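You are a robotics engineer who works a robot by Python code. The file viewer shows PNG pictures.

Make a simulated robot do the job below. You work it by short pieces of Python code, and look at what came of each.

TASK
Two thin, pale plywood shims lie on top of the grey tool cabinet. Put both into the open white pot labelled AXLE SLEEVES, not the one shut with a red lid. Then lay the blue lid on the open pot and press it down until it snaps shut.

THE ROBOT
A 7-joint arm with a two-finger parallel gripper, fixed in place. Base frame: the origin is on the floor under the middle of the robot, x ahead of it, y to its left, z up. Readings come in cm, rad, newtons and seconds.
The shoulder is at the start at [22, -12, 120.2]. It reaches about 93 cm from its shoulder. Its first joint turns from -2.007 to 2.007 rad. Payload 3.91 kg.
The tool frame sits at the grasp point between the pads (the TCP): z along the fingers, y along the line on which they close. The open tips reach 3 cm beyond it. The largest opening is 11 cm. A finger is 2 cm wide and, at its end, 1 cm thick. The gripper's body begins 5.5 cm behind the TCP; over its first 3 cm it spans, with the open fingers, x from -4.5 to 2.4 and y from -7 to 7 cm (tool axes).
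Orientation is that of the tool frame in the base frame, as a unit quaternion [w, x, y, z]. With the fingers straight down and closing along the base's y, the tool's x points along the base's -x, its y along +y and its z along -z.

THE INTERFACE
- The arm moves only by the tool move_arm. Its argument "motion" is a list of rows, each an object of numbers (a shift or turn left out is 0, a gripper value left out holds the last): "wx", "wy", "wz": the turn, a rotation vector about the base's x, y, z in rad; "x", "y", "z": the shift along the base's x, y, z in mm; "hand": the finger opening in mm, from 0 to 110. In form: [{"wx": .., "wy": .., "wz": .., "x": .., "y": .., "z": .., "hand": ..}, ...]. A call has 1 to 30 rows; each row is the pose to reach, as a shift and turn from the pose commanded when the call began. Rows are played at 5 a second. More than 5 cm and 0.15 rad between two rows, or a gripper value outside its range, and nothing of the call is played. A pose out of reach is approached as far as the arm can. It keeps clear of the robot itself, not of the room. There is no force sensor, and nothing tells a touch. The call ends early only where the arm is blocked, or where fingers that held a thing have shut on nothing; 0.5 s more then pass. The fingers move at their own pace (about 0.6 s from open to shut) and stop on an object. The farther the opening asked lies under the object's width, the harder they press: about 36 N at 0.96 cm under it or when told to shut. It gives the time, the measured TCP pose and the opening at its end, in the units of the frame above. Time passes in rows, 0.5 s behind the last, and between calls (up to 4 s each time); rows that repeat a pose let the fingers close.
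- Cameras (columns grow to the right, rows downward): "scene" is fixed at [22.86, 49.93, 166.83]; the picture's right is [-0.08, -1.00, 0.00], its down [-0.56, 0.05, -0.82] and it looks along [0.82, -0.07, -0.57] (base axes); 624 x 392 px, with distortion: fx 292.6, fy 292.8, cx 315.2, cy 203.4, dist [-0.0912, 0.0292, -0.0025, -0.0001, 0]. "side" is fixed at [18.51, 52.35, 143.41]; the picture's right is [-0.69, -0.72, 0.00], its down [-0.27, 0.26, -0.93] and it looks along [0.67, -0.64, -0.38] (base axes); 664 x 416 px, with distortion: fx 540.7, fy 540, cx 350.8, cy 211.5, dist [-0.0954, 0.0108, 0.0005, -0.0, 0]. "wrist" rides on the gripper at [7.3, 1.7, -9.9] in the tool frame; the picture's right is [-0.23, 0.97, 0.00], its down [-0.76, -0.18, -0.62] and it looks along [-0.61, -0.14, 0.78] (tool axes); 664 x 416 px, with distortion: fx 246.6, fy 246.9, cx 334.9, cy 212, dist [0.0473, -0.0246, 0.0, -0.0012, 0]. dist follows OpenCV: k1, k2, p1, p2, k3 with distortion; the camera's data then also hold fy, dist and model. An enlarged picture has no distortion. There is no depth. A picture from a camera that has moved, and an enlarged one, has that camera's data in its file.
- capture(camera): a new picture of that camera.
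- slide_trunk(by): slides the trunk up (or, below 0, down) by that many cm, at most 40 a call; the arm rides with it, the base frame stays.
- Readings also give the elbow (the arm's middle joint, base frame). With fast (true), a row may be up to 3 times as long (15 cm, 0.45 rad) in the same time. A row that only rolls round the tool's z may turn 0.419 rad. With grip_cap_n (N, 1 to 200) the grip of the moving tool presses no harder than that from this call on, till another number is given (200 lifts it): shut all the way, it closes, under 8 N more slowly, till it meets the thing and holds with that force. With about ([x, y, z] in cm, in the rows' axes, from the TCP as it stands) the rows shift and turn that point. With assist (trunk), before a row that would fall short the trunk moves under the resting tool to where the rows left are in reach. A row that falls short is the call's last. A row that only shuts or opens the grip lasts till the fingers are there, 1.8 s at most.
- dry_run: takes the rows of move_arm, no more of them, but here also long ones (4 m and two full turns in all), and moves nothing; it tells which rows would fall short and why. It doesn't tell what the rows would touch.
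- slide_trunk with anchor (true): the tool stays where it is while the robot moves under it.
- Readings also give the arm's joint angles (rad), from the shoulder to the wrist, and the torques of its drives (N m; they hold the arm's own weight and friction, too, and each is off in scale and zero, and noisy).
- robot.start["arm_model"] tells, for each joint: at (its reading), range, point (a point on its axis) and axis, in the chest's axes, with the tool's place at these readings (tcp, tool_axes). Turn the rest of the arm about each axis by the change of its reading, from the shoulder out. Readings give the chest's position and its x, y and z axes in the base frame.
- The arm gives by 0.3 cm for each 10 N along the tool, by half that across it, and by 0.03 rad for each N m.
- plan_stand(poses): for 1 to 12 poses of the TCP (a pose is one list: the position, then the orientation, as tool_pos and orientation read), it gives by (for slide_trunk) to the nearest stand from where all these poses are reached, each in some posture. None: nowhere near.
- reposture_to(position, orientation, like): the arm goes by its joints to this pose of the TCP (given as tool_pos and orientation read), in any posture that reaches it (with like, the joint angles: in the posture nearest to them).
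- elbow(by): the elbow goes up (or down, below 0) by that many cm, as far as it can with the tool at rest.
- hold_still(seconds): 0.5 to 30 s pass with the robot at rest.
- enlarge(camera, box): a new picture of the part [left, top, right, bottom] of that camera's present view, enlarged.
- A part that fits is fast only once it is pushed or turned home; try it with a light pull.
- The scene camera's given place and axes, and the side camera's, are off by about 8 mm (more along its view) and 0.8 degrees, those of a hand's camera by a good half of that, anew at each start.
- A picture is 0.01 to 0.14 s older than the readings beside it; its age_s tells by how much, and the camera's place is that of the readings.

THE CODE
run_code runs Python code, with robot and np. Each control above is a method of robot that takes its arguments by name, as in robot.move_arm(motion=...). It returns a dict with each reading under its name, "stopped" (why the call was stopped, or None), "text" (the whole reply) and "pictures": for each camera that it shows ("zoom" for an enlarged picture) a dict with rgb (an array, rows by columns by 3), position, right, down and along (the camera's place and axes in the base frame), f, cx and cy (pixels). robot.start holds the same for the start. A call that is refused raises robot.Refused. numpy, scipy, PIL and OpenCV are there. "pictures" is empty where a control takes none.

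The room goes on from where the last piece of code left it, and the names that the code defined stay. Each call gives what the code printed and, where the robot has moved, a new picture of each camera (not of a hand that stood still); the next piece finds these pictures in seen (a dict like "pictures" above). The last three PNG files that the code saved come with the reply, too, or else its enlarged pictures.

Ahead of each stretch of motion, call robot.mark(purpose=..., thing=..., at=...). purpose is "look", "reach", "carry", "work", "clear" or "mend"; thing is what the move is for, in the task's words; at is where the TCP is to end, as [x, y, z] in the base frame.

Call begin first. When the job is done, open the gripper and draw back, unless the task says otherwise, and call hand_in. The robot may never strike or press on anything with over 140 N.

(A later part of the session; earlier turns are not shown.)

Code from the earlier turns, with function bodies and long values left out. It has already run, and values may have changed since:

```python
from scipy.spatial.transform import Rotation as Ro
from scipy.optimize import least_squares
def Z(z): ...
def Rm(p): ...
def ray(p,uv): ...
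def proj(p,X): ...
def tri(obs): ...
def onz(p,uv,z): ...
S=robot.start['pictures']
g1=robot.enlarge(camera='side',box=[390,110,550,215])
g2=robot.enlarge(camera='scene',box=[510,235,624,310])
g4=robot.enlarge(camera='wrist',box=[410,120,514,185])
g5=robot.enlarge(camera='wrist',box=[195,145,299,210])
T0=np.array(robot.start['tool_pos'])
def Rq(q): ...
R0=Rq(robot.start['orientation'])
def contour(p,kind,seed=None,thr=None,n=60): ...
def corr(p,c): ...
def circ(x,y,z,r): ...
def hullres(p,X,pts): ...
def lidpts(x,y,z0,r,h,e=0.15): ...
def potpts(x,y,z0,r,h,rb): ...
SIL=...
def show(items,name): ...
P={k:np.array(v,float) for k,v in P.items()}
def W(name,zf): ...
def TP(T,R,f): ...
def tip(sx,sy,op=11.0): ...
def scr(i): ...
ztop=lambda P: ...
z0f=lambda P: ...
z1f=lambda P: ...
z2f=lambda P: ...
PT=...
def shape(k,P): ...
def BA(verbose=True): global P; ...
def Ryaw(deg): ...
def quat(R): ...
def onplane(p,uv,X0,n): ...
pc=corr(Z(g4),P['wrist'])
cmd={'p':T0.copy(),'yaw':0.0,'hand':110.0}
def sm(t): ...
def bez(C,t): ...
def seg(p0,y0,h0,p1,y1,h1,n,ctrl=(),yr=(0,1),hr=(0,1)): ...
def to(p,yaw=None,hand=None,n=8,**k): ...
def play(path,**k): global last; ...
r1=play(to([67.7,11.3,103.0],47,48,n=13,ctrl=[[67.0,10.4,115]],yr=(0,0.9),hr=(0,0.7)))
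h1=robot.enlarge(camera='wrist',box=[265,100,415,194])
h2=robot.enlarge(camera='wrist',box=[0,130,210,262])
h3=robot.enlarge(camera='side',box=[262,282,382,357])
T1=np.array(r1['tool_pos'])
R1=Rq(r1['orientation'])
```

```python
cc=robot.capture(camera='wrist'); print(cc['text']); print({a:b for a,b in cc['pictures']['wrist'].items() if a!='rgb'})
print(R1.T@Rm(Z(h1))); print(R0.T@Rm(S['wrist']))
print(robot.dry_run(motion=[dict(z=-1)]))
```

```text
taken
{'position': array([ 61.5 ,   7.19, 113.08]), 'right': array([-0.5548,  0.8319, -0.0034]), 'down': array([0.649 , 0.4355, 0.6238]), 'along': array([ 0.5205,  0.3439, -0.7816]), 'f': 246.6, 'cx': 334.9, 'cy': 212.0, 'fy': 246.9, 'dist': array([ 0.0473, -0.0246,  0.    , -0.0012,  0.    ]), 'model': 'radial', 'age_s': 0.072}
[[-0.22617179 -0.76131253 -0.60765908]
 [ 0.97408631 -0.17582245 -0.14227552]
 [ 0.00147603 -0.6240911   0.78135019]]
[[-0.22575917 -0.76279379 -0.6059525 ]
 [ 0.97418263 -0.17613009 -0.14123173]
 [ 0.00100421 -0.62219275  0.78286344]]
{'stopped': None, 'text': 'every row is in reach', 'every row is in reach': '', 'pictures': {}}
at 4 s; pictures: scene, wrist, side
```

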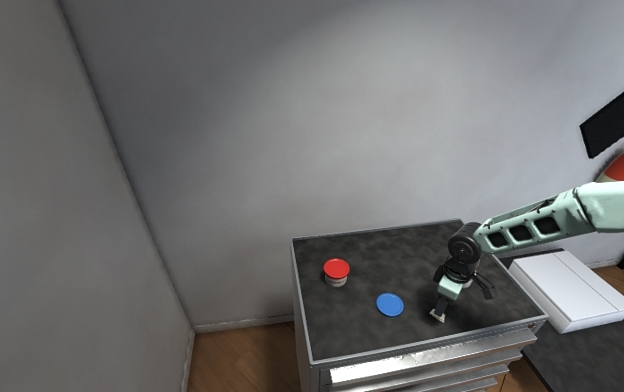

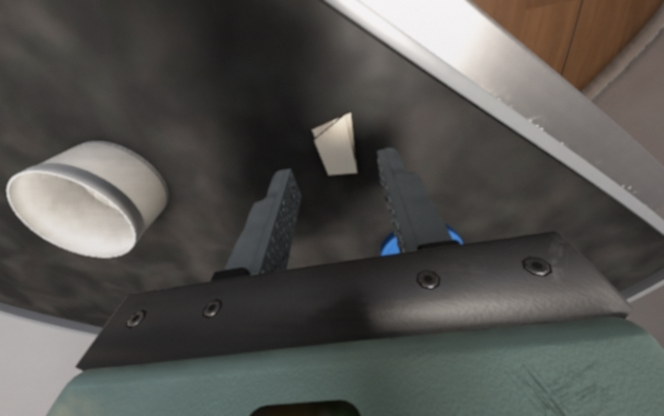

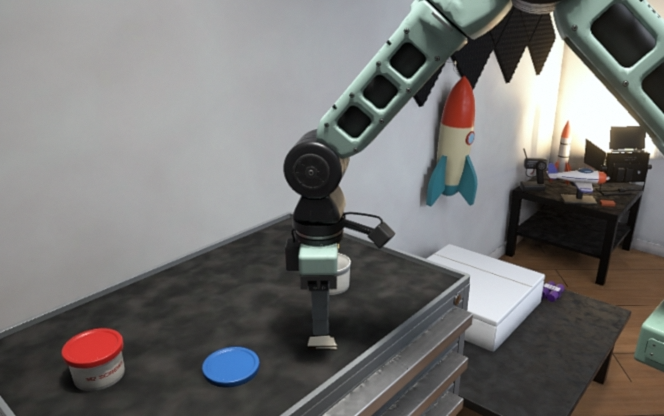

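```python
Rtc=Ro.from_matrix([R1.T@Rm(Z(h1)),R0.T@Rm(S['wrist'])]).mean().as_matrix(); ptc=np.array([7.28,1.68,-9.9])
def toolfrom(p): R=Rm(p)@Rtc.T; return p['position']-R@ptc,R
Ta,Ra=toolfrom(S['wrist']); Tb,Rb=toolfrom(Z(h1)); print(Ta,Tb)
PT=PT[:21]
PT+=[('wrist',Z(g4),(175,115),TP(Ta,Ra,tip(1,1)),3),('wrist',Z(g4),(170,320),TP(Ta,Ra,tip(-1,1)),3),
('wrist',Z(g5),(288,218),TP(Ta,Ra,tip(1,-1)),3),('wrist',Z(g5),(376,382),TP(Ta,Ra,tip(-1,-1)),3),
('side',Z(g1),(433,295),TP(Ta,Ra,tip(1,-1)),3),('side',Z(g1),(385,283),TP(Ta,Ra,tip(-1,-1)),3),('side',Z(g1),(241,377),TP(Ta,Ra,tip(1,1)),4),
('scene',Z(g2),(421,318),TP(Ta,Ra,tip(1,-1)),3),('scene',Z(g2),(381,280),TP(Ta,Ra,tip(-1,-1)),3)]
for i,(a,b,c) in enumerate(zip([(319,89),(359,77),(448,51),(483,41)],[(340,202),(395,200),(527,194),(579,191)],[(537,266),(428,279),(212,308),(135,319)])):
    PT+=[('side',Z(g1),a,TP(Ta,Ra,scr(i)),2.5),('scene',Z(g2),b,TP(Ta,Ra,scr(i)),2.5),('wrist',S['wrist'],c,TP(Ta,Ra,scr(i)),1.5)]
for k,zf,uv in (('s1',z2f,(281,331)),('s2',z2f,(408,320)),('s3',z2f,(353,67)),('s4',z2f,(217,176)),('s5',z1f,(209,130)),('s6',z1f,(380,55))):
    PT.append(('wrist',Z(h1),uv,W(k,zf),3))
PT+=[('wrist',Z(h1),(498,223),TP(Tb,Rb,tip(1,1,4.83)),3),('wrist',Z(h1),(114,303),TP(Tb,Rb,tip(1,-1,4.83)),3)]
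c=contour(Z(h2),'w',(230,260),85); c=c[((c[:,1]>150)&(c[:,0]<430))|((c[:,0]>310)&(c[:,1]<215))]
SIL.append(('wrist',Z(h2),'pot',c))
BA()
pc=corr(Z(h3),P['side'])
print(proj(pc,Tb+np.array([[1,3.42,2.9],[-1,3.42,2.9],[0,3.3,3.0],[0,4,0]])@Rb.T))
```

```text
[ 55.43916912  -3.91347699 121.91094076] [ 67.73012093  11.32921864 103.18640297]
side [-0.003  0.004  0.003 -0.65   0.389 -0.82 ] +- [0.001 0.002 0.001 0.154 0.112 0.116]
scene [-0.006 -0.002 -0.016  0.451  0.085  0.83 ] +- [0.002 0.002 0.001 0.162 0.157 0.141]
wrist [ 0.001 -0.005 -0.004  0.001 -0.015  0.349] +- [0.001 0.001 0.001 0.02  0.038 0.071]
zt [95.936] +- [0.099]
hr [0.989] +- [0.04]
A [ 64.469 -19.401] +- [0.076 0.061]
B [108.837 -15.   ] +- [0.187 0.12 ]
lid [72.294 23.888] +- [0.064 0.051]
lidd [3.823 0.938] +- [0.012 0.022]
red [83.25  37.977  4.167  3.818] +- [0.094 0.082 0.025 0.014]
pot [79.613 -0.907] +- [0.077 0.043]
potd [3.495 4.843 3.132] +- [0.018 0.046 0.042]
s1 [69.783 11.939] +- [0.051 0.037]
s2 [68.415 13.572] +- [0.048 0.038]
s3 [65.599 10.478] +- [0.043 0.034]
s4 [68.063  9.676] +- [0.048 0.035]
s5 [67.674  9.225] +- [0.049 0.035]
s6 [65.373 10.696] +- [0.047 0.035]
st [0.356] +- [0.019]
scr [ 2.339 -6.352  2.54   4.633] +- [0.04  0.069 0.029 0.039]
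pad [0.077 0.97  2.992] +- [0.024 0.013 0.049]
[0.5, 0.7, 0.6, 0.3, 0.2, 0.4, 0.5, 0.1, 0.3, 0.3, 0.2, 0.2, 0.4, 0.6, 0.6, 0.4, 0.5, 1.3, 0.3, 0.9, 1.1, 0.0, 0.1, 0.2, 0.3, 0.1, 0.3, 0.3, 0.1, 0.4, 0.2, 0.1, 0.1, 0.1, 0.2, 0.2, 0.2, 0.5, 0.3, 0.2, 0.3, 0.3, 0.5, 0.6, 0.3, 0.2, 0.7, 1.7, 0.1, 0.4, 0.2, 0.2, 0.3, 0.1, 0.2, 0.2, 0.4, 0.4, 0.6, 16.9, 0.8, 1.0, 0.6, 0.6]
[[367.40962677 286.23688581]
 [286.90826271 286.96737419]
 [327.4281563  287.11961229]
 [323.73617062 200.68574751]]
at 4 s; pictures: none, as the robot has not moved
```

```python
cam,p,k,c=SIL[-1]; r=hullres(corr(p,P['wrist']),shape('pot',P),c); print(r.round(1)); SIL[-1]=(cam,p,k,c[np.abs(r)<6]); BA(False)
print(P['zt'],P['st'],P['pot'],P['potd'])
a=np.radians(48); u=np.array([np.cos(a),np.sin(a)])
G=(P['s1']+P['s2'])/2-1.75*u; print(G)
robot.mark(purpose='reach',thing='plywood shims',at=[G[0],G[1],99.0])
r2=play(to([G[0],G[1],98.95],48,42,n=6))
i1=robot.enlarge(camera='wrist',box=[265,130,415,224])
i2=robot.enlarge(camera='side',box=[272,312,376,377])
i3=robot.enlarge(camera='scene',box=[405,295,470,336])
print(toolfrom(Z(i1))[0])
```

```text
[   5.1   -3.    -4.8   -5.    -4.5   -3.4   -2.3   -1.8   -1.8   -1.2   -0.5   -1.     0.2    0.1   -0.2    0.2    0.8    0.9    1.6    2.9    4.5
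  -61.6  -89.8 -115.2 -138.4 -130.3 -113.  -114.8 -112.5  -79.1   -5.9   -3.7   -5.9   -5.8   -6.4    2.4    2.8    3.7    3.8    4.     4.2]
[95.97544285] [0.32479062] [79.59061852 -0.83529266] [3.51517275 4.79215623 3.23446156]
[67.92090547 11.46769759]
time_s: 5.7
tool_pos: [68.06, 11.55, 99.0]
orientation: [-0.002, -0.406, 0.914, 0.0]
opening: 4.2
joint angles: [-0.323, 0.773, 0.208, 1.768, -0.25, 0.628, -0.159]
joint torques: [0.22, -21.58, 1.15, -5.18, 0.0, 0.05, -0.05]
elbow: [49.88, -1.95, 144.79]
joints allow a turn about the tool's z of: [4.189, -3.491]
trunk travel left (down, up): [-77.7, 21.3]
chest position: [22.17, -0.13, 120.16]
chest axes: [[1.0, 0.0, -0.0011], [0.0, 1.0, 0.0002], [0.0011, -0.0002, 1.0]]
stopped None cmd {'p': array([67.92090547, 11.46769759, 98.95      ]), 'yaw': np.float64(48.0), 'hand': np.float64(42.0)}
[67.90122691 11.39365434 99.07038631]
at 6 s; pictures: scene, wrist, side, 035_zoom.png, 036_zoom.png, 037_zoom.png
```

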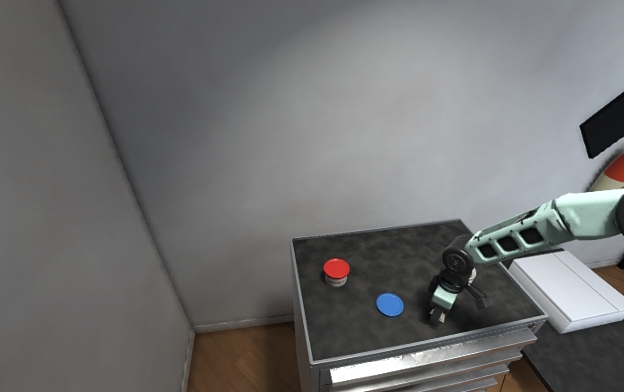

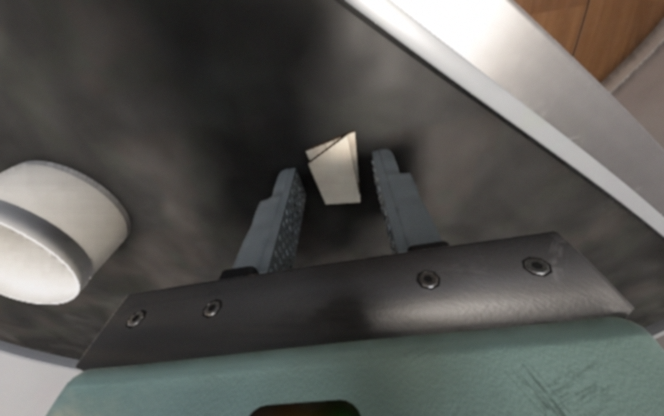

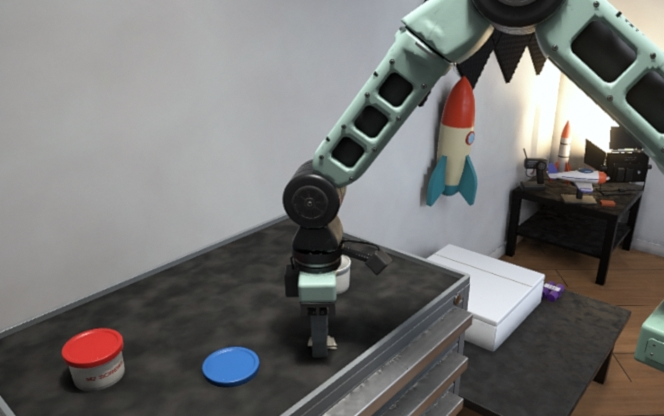

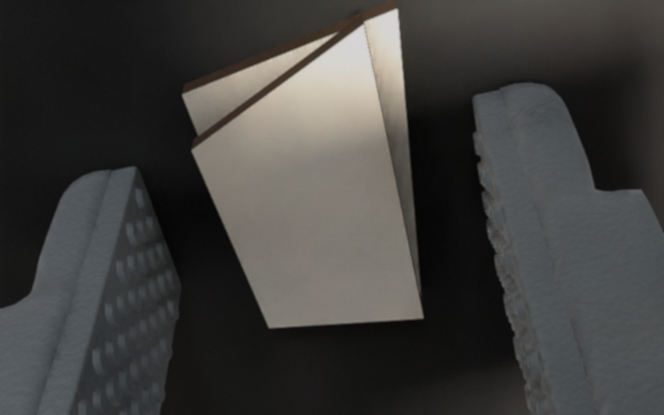

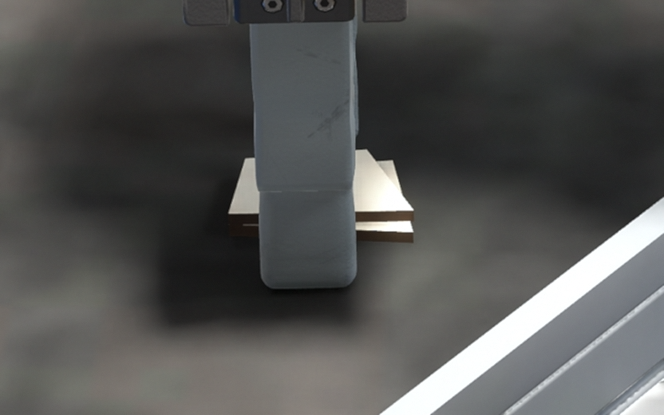

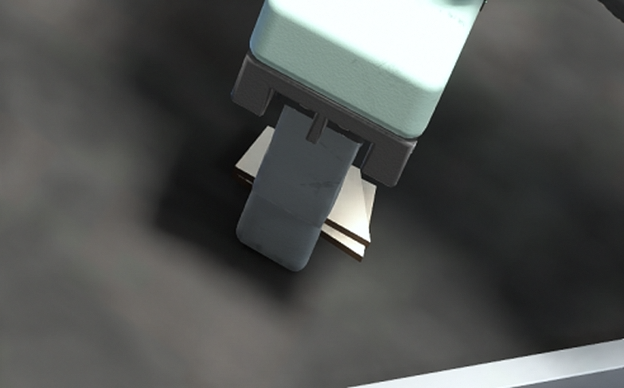

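```python
Tc,Rc=toolfrom(Z(i1))
for k,zf,uv in (('s1',z2f,(269,328)),('s2',z2f,(424,318)),('s3',z2f,(363,24)),('s4',z2f,(192,150)),('s5',z1f,(182,95)),('s6',z1f,(398,8))):
    PT.append(('wrist',Z(i1),uv,W(k,zf),4))
BA(False); print(P['zt'],P['st'],P['pot'],P['potd'])
e1=onplane(corr(Z(i2),P['side']),(308,289),Tc+Rc@[0,3.0,0],Rc[:,1]); e2=onplane(corr(Z(i3),P['scene']),(268,258),Tc+Rc@[0,3.0,0],Rc[:,1])
print(e1,e2)
gap=(e1[2]+e2[2])/2-P['zt'][0]; print('gap',gap)
if gap<0.13:
    r3=play([(cmd['p'],48,0)],grip_cap_n=28)
    j1=robot.enlarge(camera='wrist',box=[265,120,415,214])
    j2=robot.enlarge(camera='side',box=[272,312,376,377])
```

```text
[95.95063415] [0.3100009] [79.56684016 -0.82482055] [3.51114629 4.80041431 3.22192513]
[65.75226672 13.50038698 95.92663276] [65.70376925 13.44734019 95.85199304]
gap -0.06132124369129599
time_s: 7.5
tool_pos: [68.01, 11.56, 99.04]
orientation: [-0.001, -0.405, 0.914, 0.0]
opening: 2.4
joint angles: [-0.325, 0.771, 0.208, 1.772, -0.251, 0.625, -0.157]
joint torques: [0.42, -21.92, 0.91, -5.0, -0.07, -0.06, -0.09]
elbow: [49.43, -1.75, 145.25]
joints allow a turn about the tool's z of: [4.189, -3.491]
trunk travel left (down, up): [-77.7, 21.3]
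chest position: [22.17, -0.13, 120.17]
chest axes: [[1.0, 0.0, -0.0011], [0.0, 1.0, 0.0002], [0.0011, -0.0002, 1.0]]
stopped None cmd {'p': array([67.92090547, 11.46769759, 98.95      ]), 'yaw': 48, 'hand': 0}
at 8 s; pictures: scene, wrist, side, 040_zoom.png, 041_zoom.png
```

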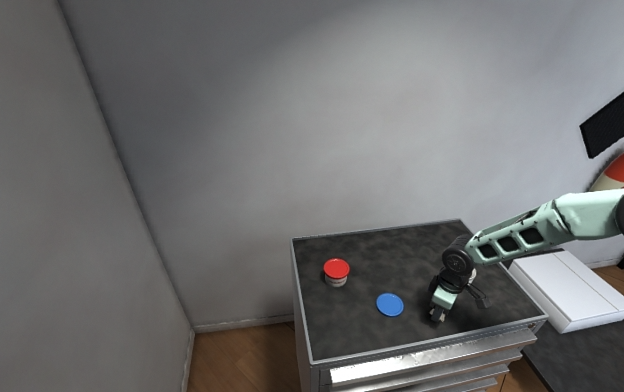

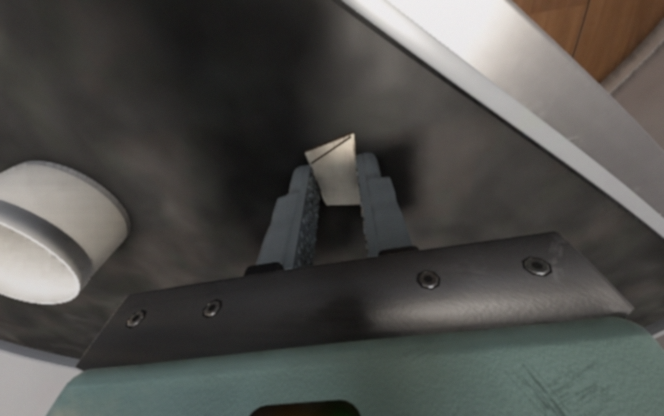

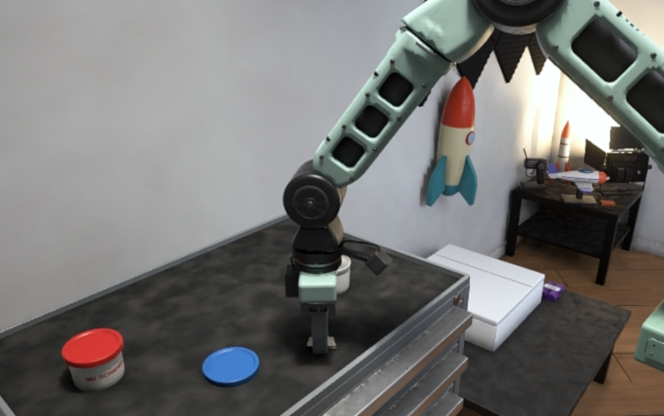

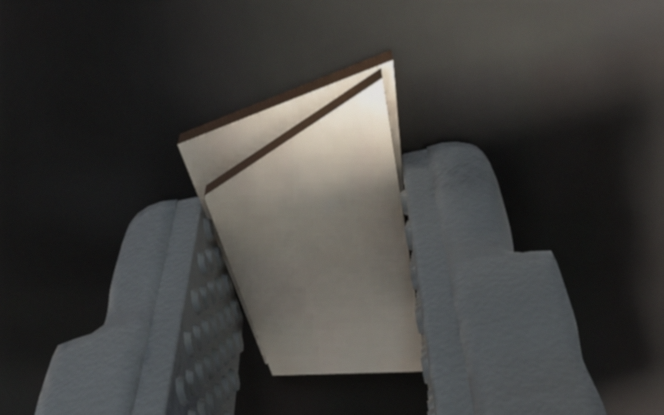

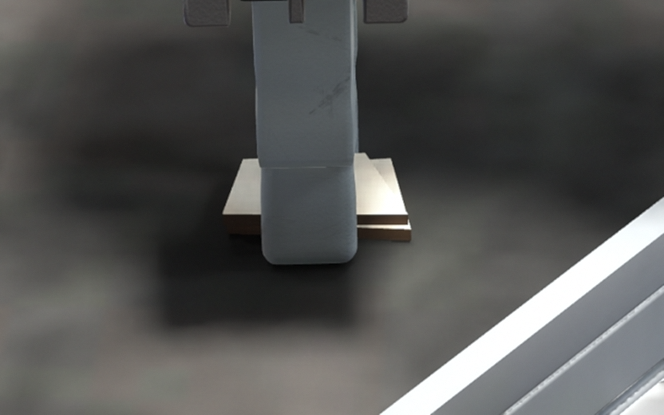

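```python
pot=P['pot'].copy(); D=pot+0.12*u-np.array([0.04,0.0])
path=to([D[0],D[1],105.3],48,0,n=14,ctrl=[[G[0],G[1],110],[D[0],D[1],109.5]])
for p,_,_ in path: print(p.round(1), round(np.linalg.norm(p[:2]-pot),1))
robot.mark(purpose='carry',thing='plywood shims',at=[D[0],D[1],100.8])
r4=play(path)
k1=robot.enlarge(camera='wrist',box=[225,95,445,233])
k2=robot.enlarge(camera='side',box=[265,220,395,302])
k3=robot.enlarge(camera='scene',box=[428,248,498,292])
print(toolfrom(Z(k1))[0])
```

```text
[67.9 11.5 99.4] 16.9
[ 68.   11.4 100.7] 16.8
[ 68.4  11.  102.4] 16.3
[ 69.1  10.2 104.2] 15.2
[ 70.3   9.  105.9] 13.5
[ 71.9   7.3 107.1] 11.1
[ 73.8   5.4 107.8] 8.5
[ 75.6   3.4 108.1] 5.8
[ 77.2   1.8 107.8] 3.5
[ 78.4   0.5 107.3] 1.8
[ 79.2  -0.3 106.6] 0.7
[ 79.5  -0.6 106. ] 0.2
[ 79.6  -0.7 105.5] 0.1
[ 79.6  -0.7 105.3] 0.1
time_s: 10.8
tool_pos: [79.63, -0.76, 105.36]
orientation: [-0.001, -0.405, 0.914, 0.0]
opening: 2.4
joint angles: [-0.045, 0.806, 0.234, 1.454, -0.216, 0.906, -0.492]
joint torques: [0.55, -23.78, 1.25, -6.62, -0.03, -0.04, -0.02]
elbow: [52.04, -9.63, 143.9]
joints allow a turn about the tool's z of: [4.363, -2.967]
trunk travel left (down, up): [-77.7, 21.3]
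chest position: [22.18, -0.16, 120.16]
chest axes: [[1.0, 0.0, -0.0012], [0.0, 1.0, 0.0004], [0.0012, -0.0004, 1.0]]
stopped None cmd {'p': array([ 79.60713584,  -0.73564317, 105.3       ]), 'yaw': np.float64(48.0), 'hand': np.float64(0.0)}
[ 79.71169068  -0.9964875  105.49721358]
at 11 s; pictures: scene, wrist, side, 044_zoom.png, 045_zoom.png, 046_zoom.png
```

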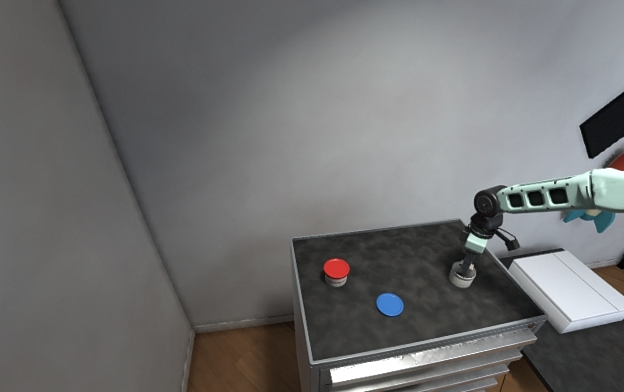

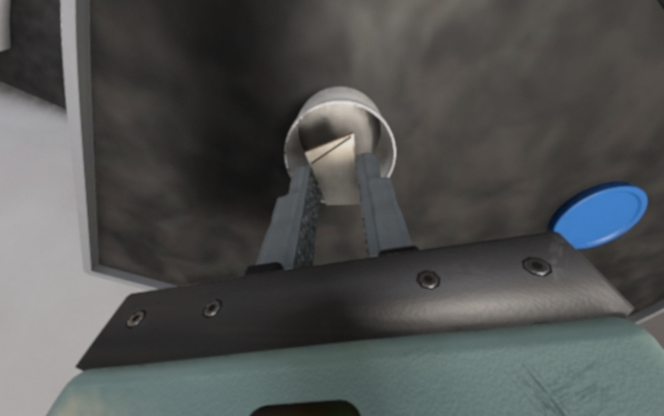

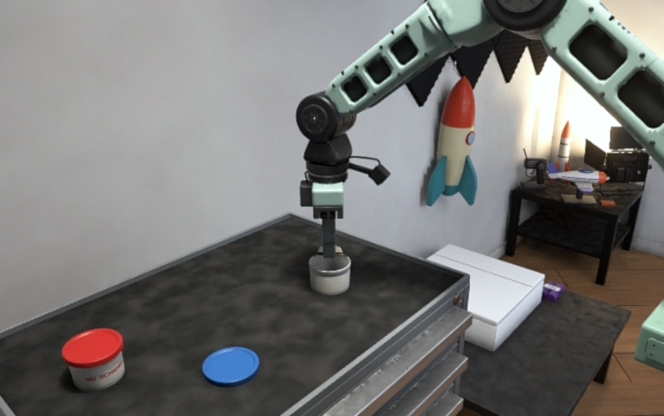

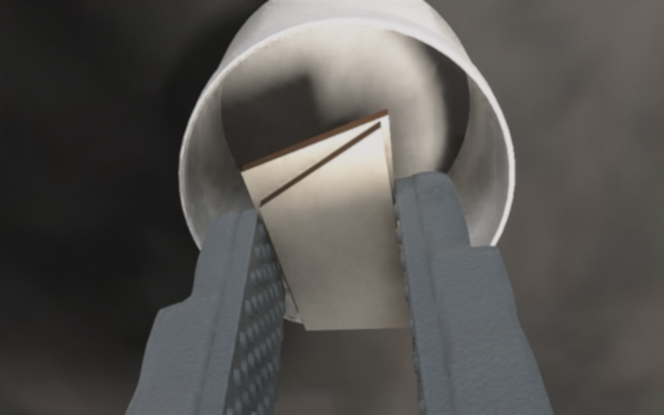

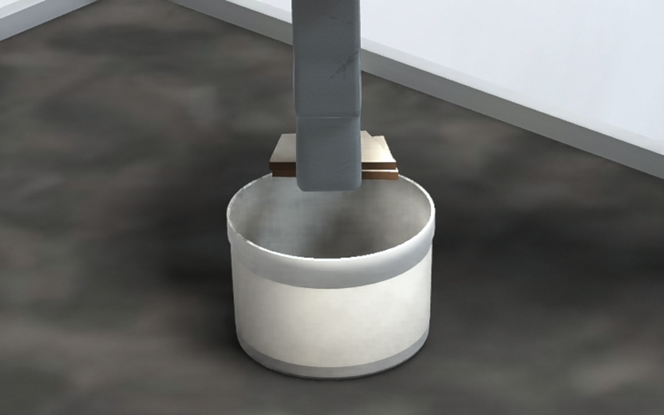

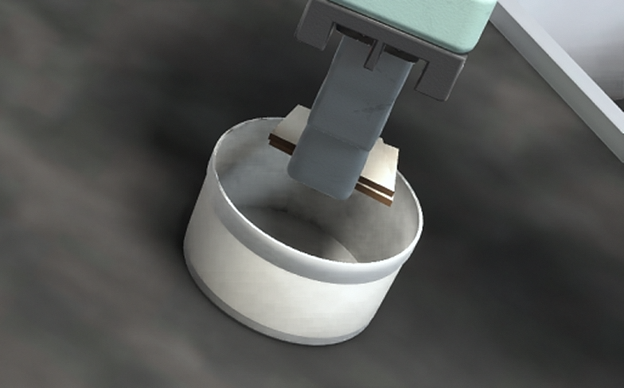

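```python
def fitcirc(X):
    A=np.c_[2*X[:,:2],np.ones(len(X))]; s=np.linalg.lstsq(A,(X[:,:2]**2).sum(1),rcond=None)[0]; return s[:2],np.sqrt(s[2]+s[0]**2+s[1]**2)
pc=corr(Z(k1),P['wrist']); Td,Rd=toolfrom(Z(k1))
pts=[(179,175),(186,222),(200,248),(190,118),(216,73),(260,38),(340,17),(420,27),(470,66),(503,118),(515,175),(510,213),(498,243),(292,321)]
for z in (100.6,100.75,100.9):
    X=np.array([onz(pc,q,z) for q in pts]); c,r=fitcirc(X); print(z,c,r,(np.r_[c,z]-Td)@Rd, c-Td[:2],(np.linalg.norm(X[:,:2]-c,axis=1)-r).round(2))
pts=[(220,110),(224,145),(238,180),(470,110),(466,145),(452,170),(440,50)]
X=np.array([onz(pc,q,96.15) for q in pts]); print(fitcirc(X))
```

```text
100.6 [79.5776676  -0.83141998] 3.54830856001106 [-0.03950282  0.20525554  4.89736868] [-0.13402308  0.16506753] [-0.02  0.01 -0.03 -0.01  0.02  0.02 -0.01  0.06 -0.02 -0.05 -0.02  0.01  0.03  0.02]
100.75 [79.51810303 -0.87581083] 3.5117080562889473 [0.03363696 0.21963601 4.74749454] [-0.19358765  0.12067667] [-0.02  0.01 -0.03 -0.01  0.02  0.02 -0.01  0.06 -0.02 -0.05 -0.02  0.01  0.03  0.02]
100.9 [79.45853847 -0.92020169] 3.475107552566603 [0.10677674 0.23401648 4.59762039] [-0.25315221  0.07628581] [-0.02  0.01 -0.03 -0.01  0.02  0.02 -0.01  0.06 -0.02 -0.05 -0.02  0.01  0.03  0.02]
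(array([79.94258734, -0.6029715 ]), np.float64(3.209470917708889))
at 11 s; pictures: none, as the robot has not moved
```

```python
D=np.array([79.47,-0.65])
robot.mark(purpose='carry',thing='plywood shims',at=[D[0],D[1],100.5])
path=to([D[0],D[1],100.45],48,0,n=7,ctrl=[[D[0],D[1],103.5]])
path+=[(path[-1][0],48,30)]
r5=play(path)
k1=robot.enlarge(camera='wrist',box=[225,110,465,260])
k2=robot.enlarge(camera='side',box=[265,220,395,302])
print(toolfrom(Z(k1))[0])
```

```text
time_s: 12.9
tool_pos: [79.64, -0.59, 100.26]
orientation: [-0.001, -0.405, 0.914, 0.001]
opening: 2.92
joint angles: [-0.059, 0.883, 0.216, 1.47, -0.232, 0.815, -0.476]
joint torques: [-0.11, -23.76, 1.19, -6.21, -0.04, 0.0, -0.01]
elbow: [53.8, -9.32, 141.58]
joints allow a turn about the tool's z of: [4.363, -2.967]
trunk travel left (down, up): [-77.7, 21.3]
chest position: [22.18, -0.16, 120.16]
chest axes: [[1.0, 0.0, -0.0012], [0.0, 1.0, 0.0004], [0.0012, -0.0004, 1.0]]
stopped None cmd {'p': array([ 79.47,  -0.65, 100.45]), 'yaw': 48, 'hand': 30}
[ 79.42403601  -0.78541408 100.41493919]
at 13 s; pictures: scene, wrist, side, 049_zoom.png, 050_zoom.png
```

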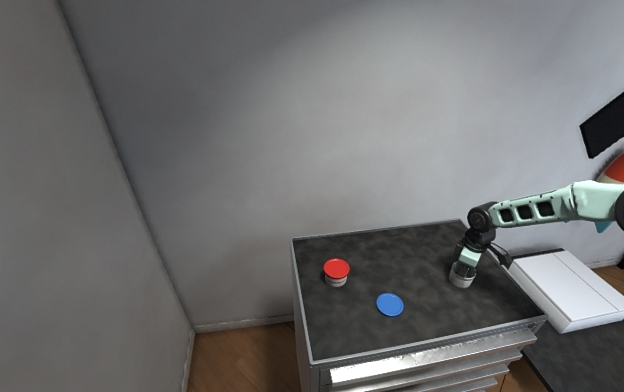

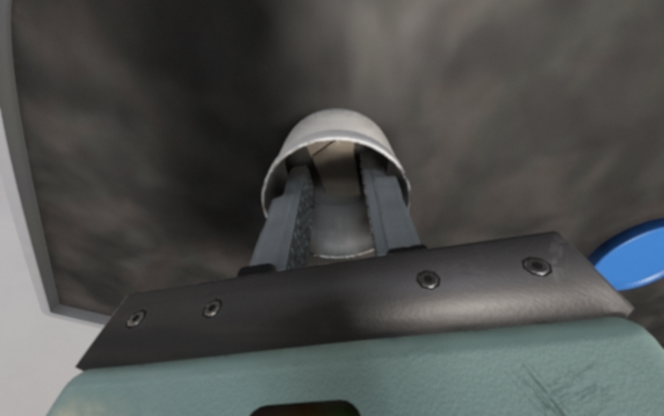

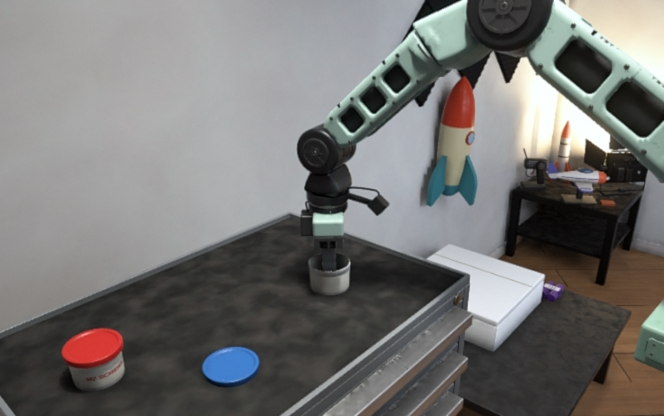

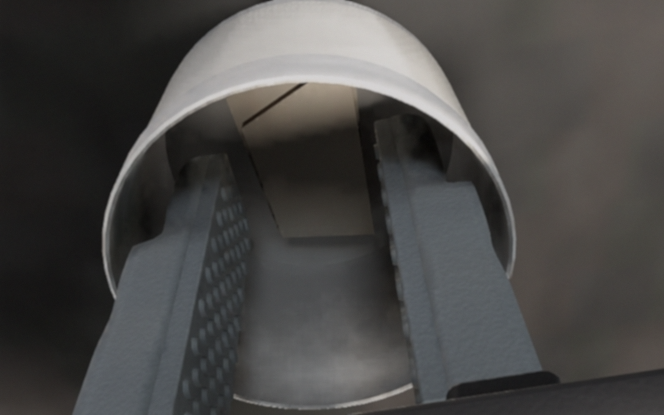

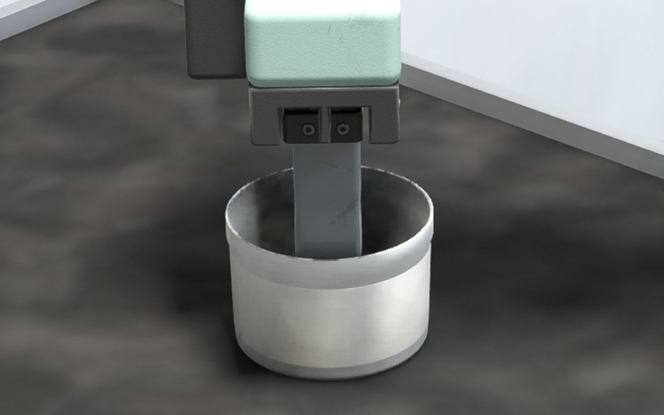

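```python
L=P['lid']+np.array([-0.03,0.10]); print(P['lid'])
robot.mark(purpose='clear',thing='plywood shims',at=[D[0],D[1],105.5])
p0=cmd['p'].copy()
r6=play([(p0,48,23)]+seg(p0,48,23,np.array([D[0],D[1],105.5]),48,23,5))
l1=robot.enlarge(camera='wrist',box=[235,78,455,216])
l2=robot.enlarge(camera='side',box=[275,240,385,309])
l3=robot.enlarge(camera='scene',box=[428,252,498,296])
print(toolfrom(Z(l1))[0])
```

```text
[72.19905821 23.94588975]
time_s: 14.7
tool_pos: [79.42, -0.69, 105.71]
orientation: [-0.001, -0.405, 0.914, 0.001]
opening: 2.3
joint angles: [-0.047, 0.796, 0.234, 1.464, -0.211, 0.906, -0.49]
joint torques: [0.36, -23.26, 1.49, -6.52, 0.03, 0.1, -0.09]
elbow: [51.94, -9.48, 144.38]
joints allow a turn about the tool's z of: [4.363, -2.967]
trunk travel left (down, up): [-77.7, 21.3]
chest position: [22.18, -0.16, 120.16]
chest axes: [[1.0, 0.0, -0.0011], [0.0, 1.0, 0.0004], [0.0011, -0.0004, 1.0]]
stopped None cmd {'p': array([ 79.47,  -0.65, 105.5 ]), 'yaw': np.float64(48.0), 'hand': np.float64(23.0)}
[ 79.28060166  -0.77982438 105.81001249]
at 15 s; pictures: scene, wrist, side, 053_zoom.png, 054_zoom.png, 055_zoom.png
```

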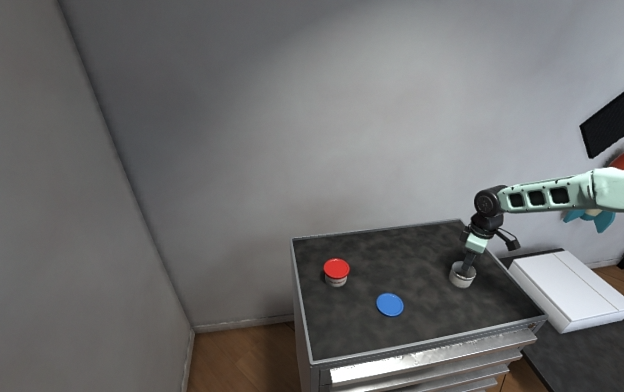

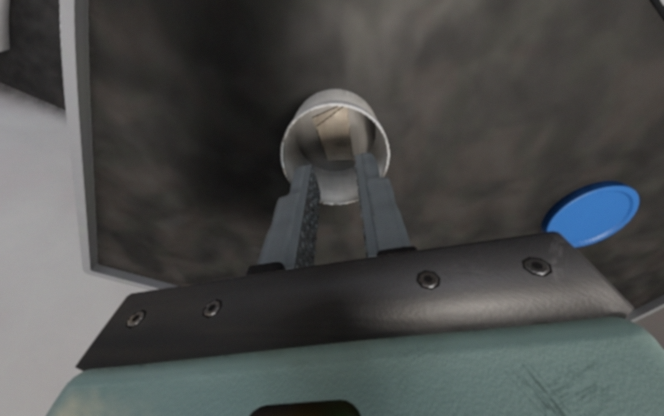

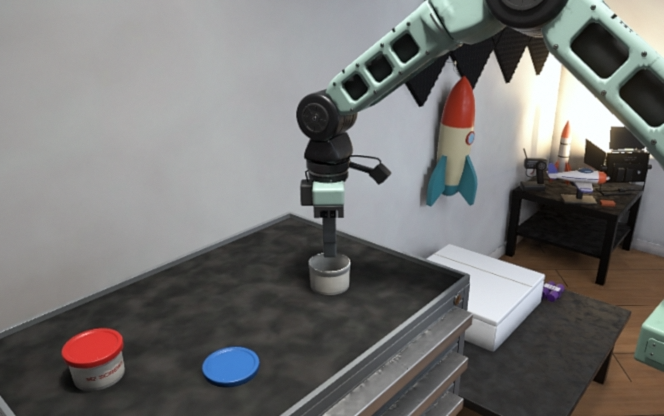

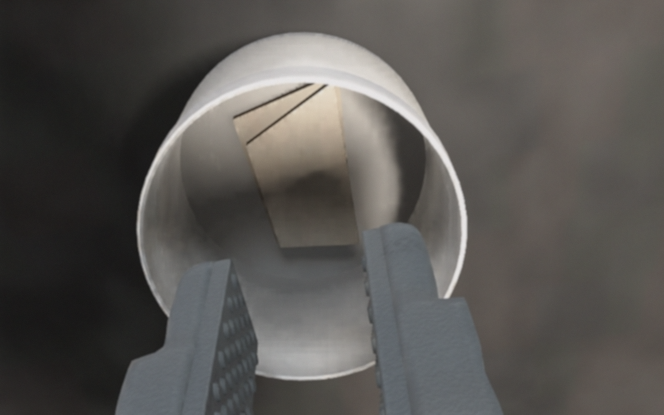

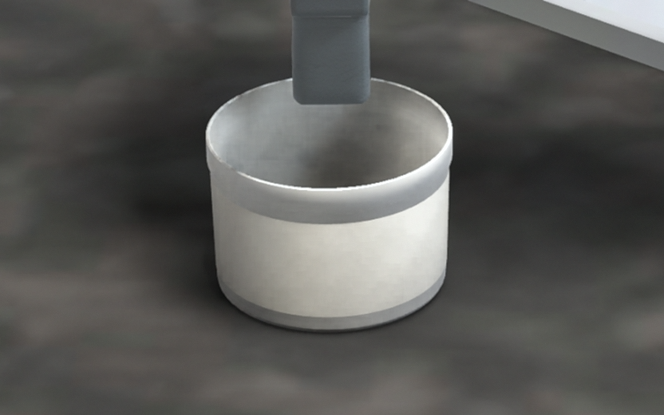

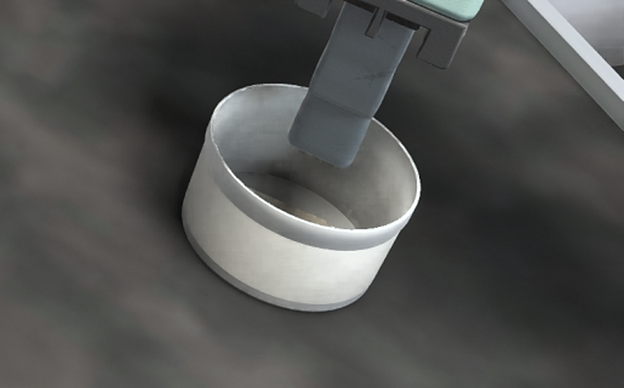

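```python
robot.mark(purpose='reach',thing='blue lid',at=[L[0],L[1],99.1])
path=to([L[0],L[1],101.5],48,98,n=12,ctrl=[[D[0]-1.5,D[1]+5,108],[L[0],L[1],107]],hr=(0.15,0.8))
r7=play(path)
m1=robot.enlarge(camera='wrist',box=[215,85,475,248])
m2=robot.enlarge(camera='side',box=[168,315,292,393])
Te,Re=toolfrom(Z(m1)); print(Te)
```

```text
time_s: 17.4
tool_pos: [72.15, 24.05, 101.57]
orientation: [-0.004, -0.407, 0.913, -0.001]
opening: 9.7
joint angles: [-0.501, 0.939, 0.216, 1.307, -0.222, 0.925, -0.073]
joint torques: [-0.09, -25.03, 1.07, -7.04, -0.05, -0.05, -0.01]
elbow: [50.56, 4.77, 139.79]
joints allow a turn about the tool's z of: [3.665, -3.316]
trunk travel left (down, up): [-77.7, 21.3]
chest position: [22.12, 0.02, 120.22]
chest axes: [[1.0, 0.0001, -0.0011], [-0.0001, 1.0, 0.0], [0.0011, 0.0, 1.0]]
stopped None cmd {'p': array([ 72.16905821,  24.04588975, 101.5       ]), 'yaw': np.float64(48.0), 'hand': np.float64(98.0)}
[ 72.0744952   24.05938089 101.68891934]
at 17 s; pictures: scene, wrist, side, 058_zoom.png, 059_zoom.png
```

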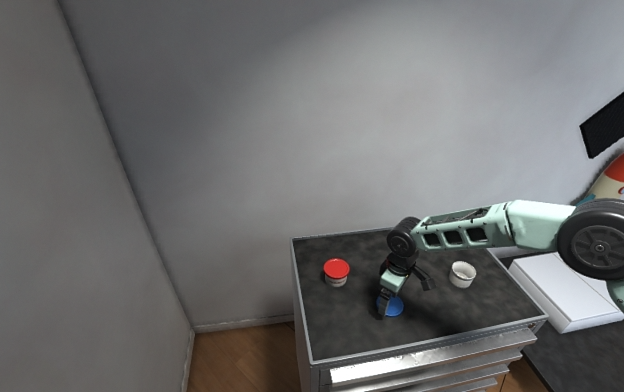

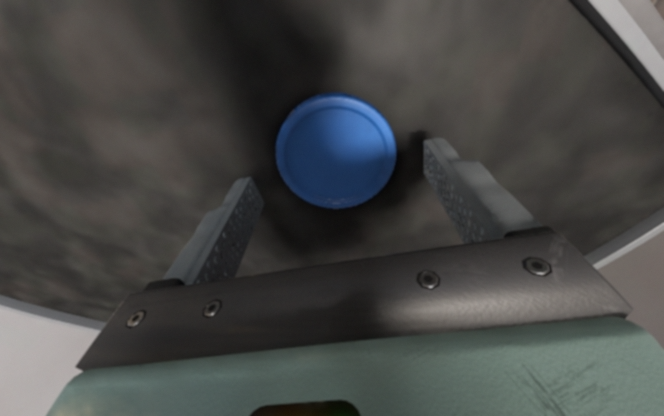

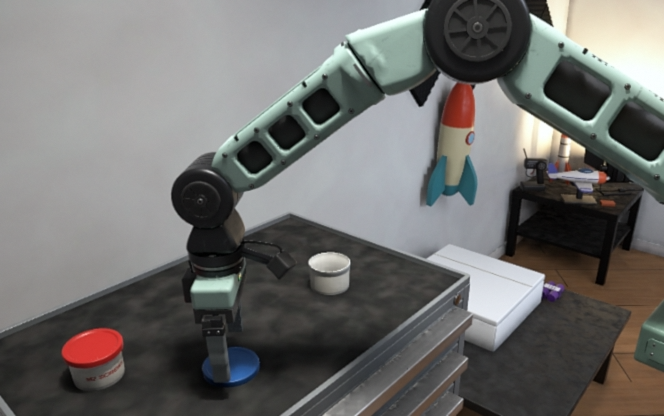

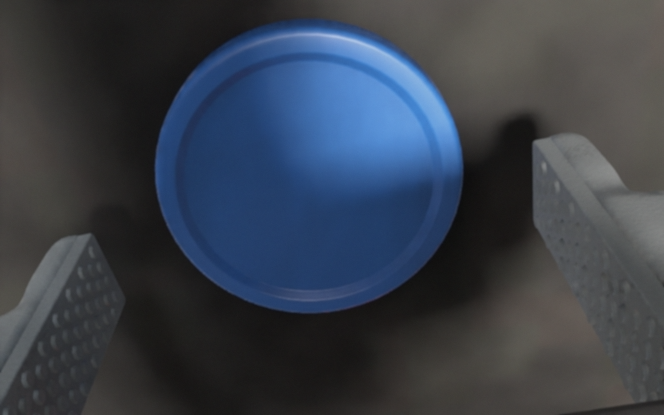

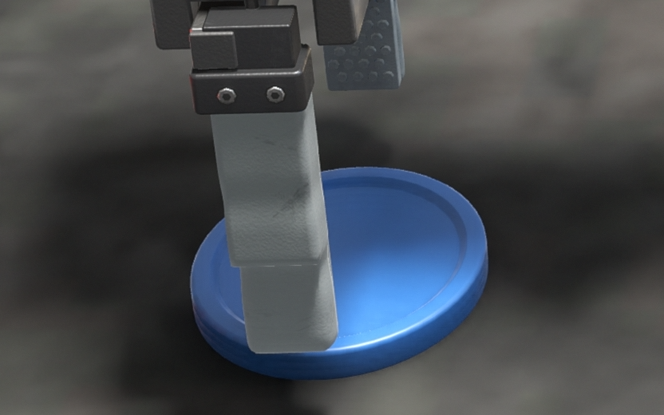

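```python
def fitlid(p,cam,x0,pts,free_z=True):
    pc=corr(p,P[cam])
    f=lambda x:hullres(pc,lidpts(x[0],x[1],x[2] if free_z else x0[2],*P['lidd']),pts)+0.3
    s=least_squares(f,x0,loss='soft_l1'); return s.x,np.abs(s.fun).mean()
c=contour(Z(m1),'blue')
for fz in (True,False):
    x,e=fitlid(Z(m1),'wrist',np.r_[P['lid'],P['zt']],c,fz); print(x,e,(x-Te)@Re)
print(Ro.from_matrix(Re@Ryaw(48).T).as_rotvec())
for sx,sy in((1,1),(-1,1),(1,-1),(-1,-1)):
    X=TP(Te,Re,tip(sx,sy,9.7))(P); print(sx,sy,proj(corr(Z(m1),P['wrist']),X).round(1),proj(corr(Z(m2),P['side']),X).round(1))
```

```text
[72.09672665 24.00340159 96.01852016] 0.4471660801230836 [-0.00191178 -0.06895118  5.67029953]
[72.11685566 24.01352393 95.95063415] 0.704300990272825 [-0.02324168 -0.07732693  5.73805669]
[-0.00198966  0.00534615  0.00051945]
1 1 [[533.  141.4]] [[337.  324.4]]
-1 1 [[533.7 222.1]] [[257.1 326.7]]
1 -1 [[ 91.5 233.2]] [[398.7  88.6]]
-1 -1 [[125.  299.8]] [[328.4  90.4]]
at 17 s; pictures: none, as the robot has not moved
```

```python
L2=np.array([L[0]+0.03,L[1]-0.03])
path=to([L2[0],L2[1],99.05],48,92,n=5)
path+=[(path[-1][0],48,92),(path[-1][0],48,60)]
r8=play(path,grip_cap_n=34)
m1=robot.enlarge(camera='wrist',box=[210,90,480,259])
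m2=robot.enlarge(camera='side',box=[168,325,292,403])
Te,Re=toolfrom(Z(m1)); print(Te)
```

```text
time_s: 19.5
tool_pos: [72.15, 24.15, 99.17]
orientation: [0.001, -0.407, 0.914, -0.002]
opening: 7.71
joint angles: [-0.508, 0.972, 0.206, 1.316, -0.229, 0.876, -0.065]
joint torques: [0.07, -25.43, 1.28, -6.6, -0.03, 0.02, -0.05]
elbow: [51.05, 4.95, 138.74]
joints allow a turn about the tool's z of: [3.84, -3.316]
trunk travel left (down, up): [-77.7, 21.3]
chest position: [22.12, 0.01, 120.22]
chest axes: [[1.0, 0.0, -0.0011], [0.0, 1.0, 0.0], [0.0011, 0.0, 1.0]]
stopped None cmd {'p': array([72.19905821, 24.01588975, 99.05      ]), 'yaw': 48, 'hand': 60}
[72.10638752 24.06578924 99.1506312 ]
at 20 s; pictures: scene, wrist, side, 062_zoom.png, 063_zoom.png
```

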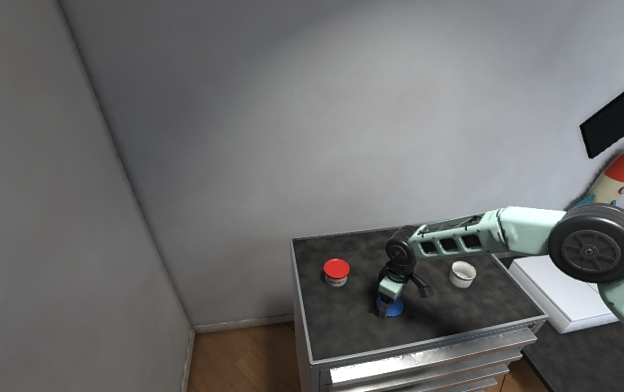

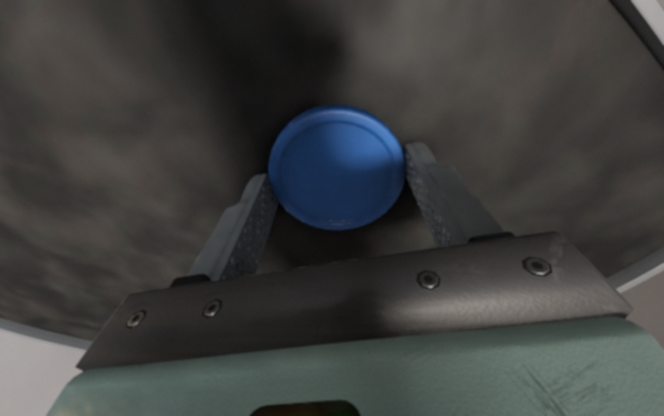

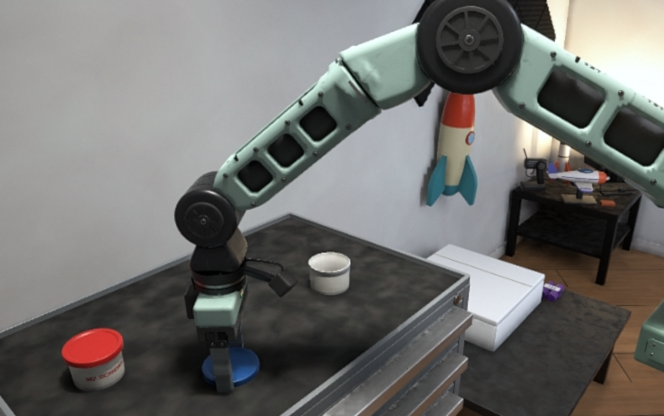

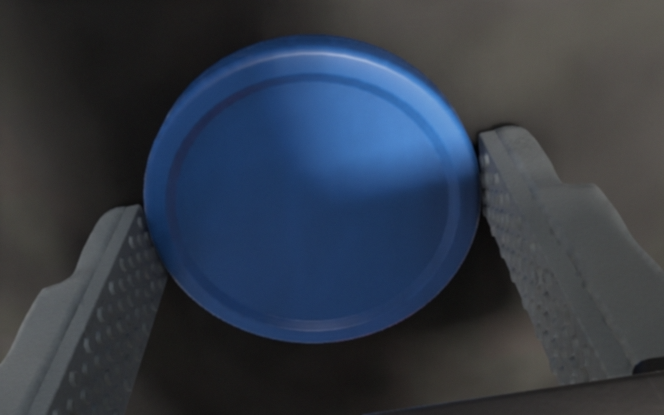

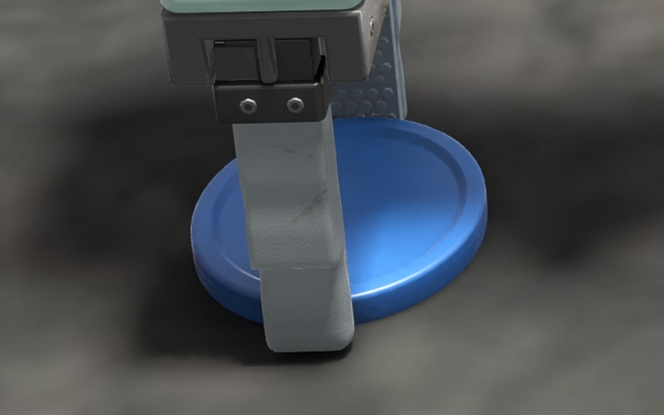

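```python
x,e=fitlid(Z(m1),'wrist',np.r_[P['lid'],P['zt']],contour(Z(m1),'blue')); lid_t=(x-Te)@Re; print(x,e,lid_t)
D=np.array([79.55,-0.66])
path=to([D[0],D[1],105.0],48,60,n=15,ctrl=[[L2[0],L2[1],109],[D[0],D[1],110.5]])
for p,_,_ in path: print(p.round(1), round(np.linalg.norm(p[:2]-pot),1))
path+=[path[-1]]
robot.mark(purpose='carry',thing='blue lid',at=[D[0],D[1],103.5])
r9=play(path)
n1=robot.enlarge(camera='wrist',box=[210,70,480,239])
n2=robot.enlarge(camera='side',box=[272,228,388,301])
n3=robot.enlarge(camera='scene',box=[428,248,498,292])
Tf,Rf=toolfrom(Z(n1)); print(Tf)
```

```text
[72.12639216 24.0501025  95.82345703] 0.5844811990916803 [-0.01217903 -0.01863661  3.3271968 ]
[72.2 24.  99.4] 25.9
[ 72.2  23.8 100.4] 25.7
[ 72.4  23.3 101.9] 25.1
[ 72.8  22.  103.5] 23.8
[ 73.4  19.9 105.1] 21.6
[ 74.3  17.  106.5] 18.6
[ 75.3  13.5 107.5] 15.0
[ 76.4   9.8 108. ] 11.1
[ 77.5   6.4 108.1] 7.5
[ 78.3   3.5 107.8] 4.5
[ 79.    1.4 107.2] 2.3
[ 79.3   0.1 106.5] 0.9
[ 79.5  -0.5 105.8] 0.3
[ 79.5  -0.6 105.2] 0.2
[ 79.6  -0.7 105. ] 0.2
time_s: 23.0
tool_pos: [79.58, -0.79, 105.1]
orientation: [0.001, -0.407, 0.914, -0.001]
opening: 7.71
joint angles: [-0.056, 0.806, 0.218, 1.461, -0.206, 0.895, -0.499]
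joint torques: [0.66, -22.75, 1.11, -6.96, -0.03, 0.07, -0.09]
elbow: [52.05, -9.7, 143.9]
joints allow a turn about the tool's z of: [4.363, -2.967]
trunk travel left (down, up): [-77.7, 21.3]
chest position: [22.16, -0.03, 120.18]
chest axes: [[1.0, -0.0001, -0.0012], [0.0001, 1.0, 0.0004], [0.0012, -0.0004, 1.0]]
stopped None cmd {'p': array([ 79.55,  -0.66, 105.  ]), 'yaw': np.float64(48.0), 'hand': np.float64(60.0)}
[ 79.53910552  -0.79528662 105.14058342]
at 23 s; pictures: scene, wrist, side, 066_zoom.png, 067_zoom.png, 068_zoom.png
```

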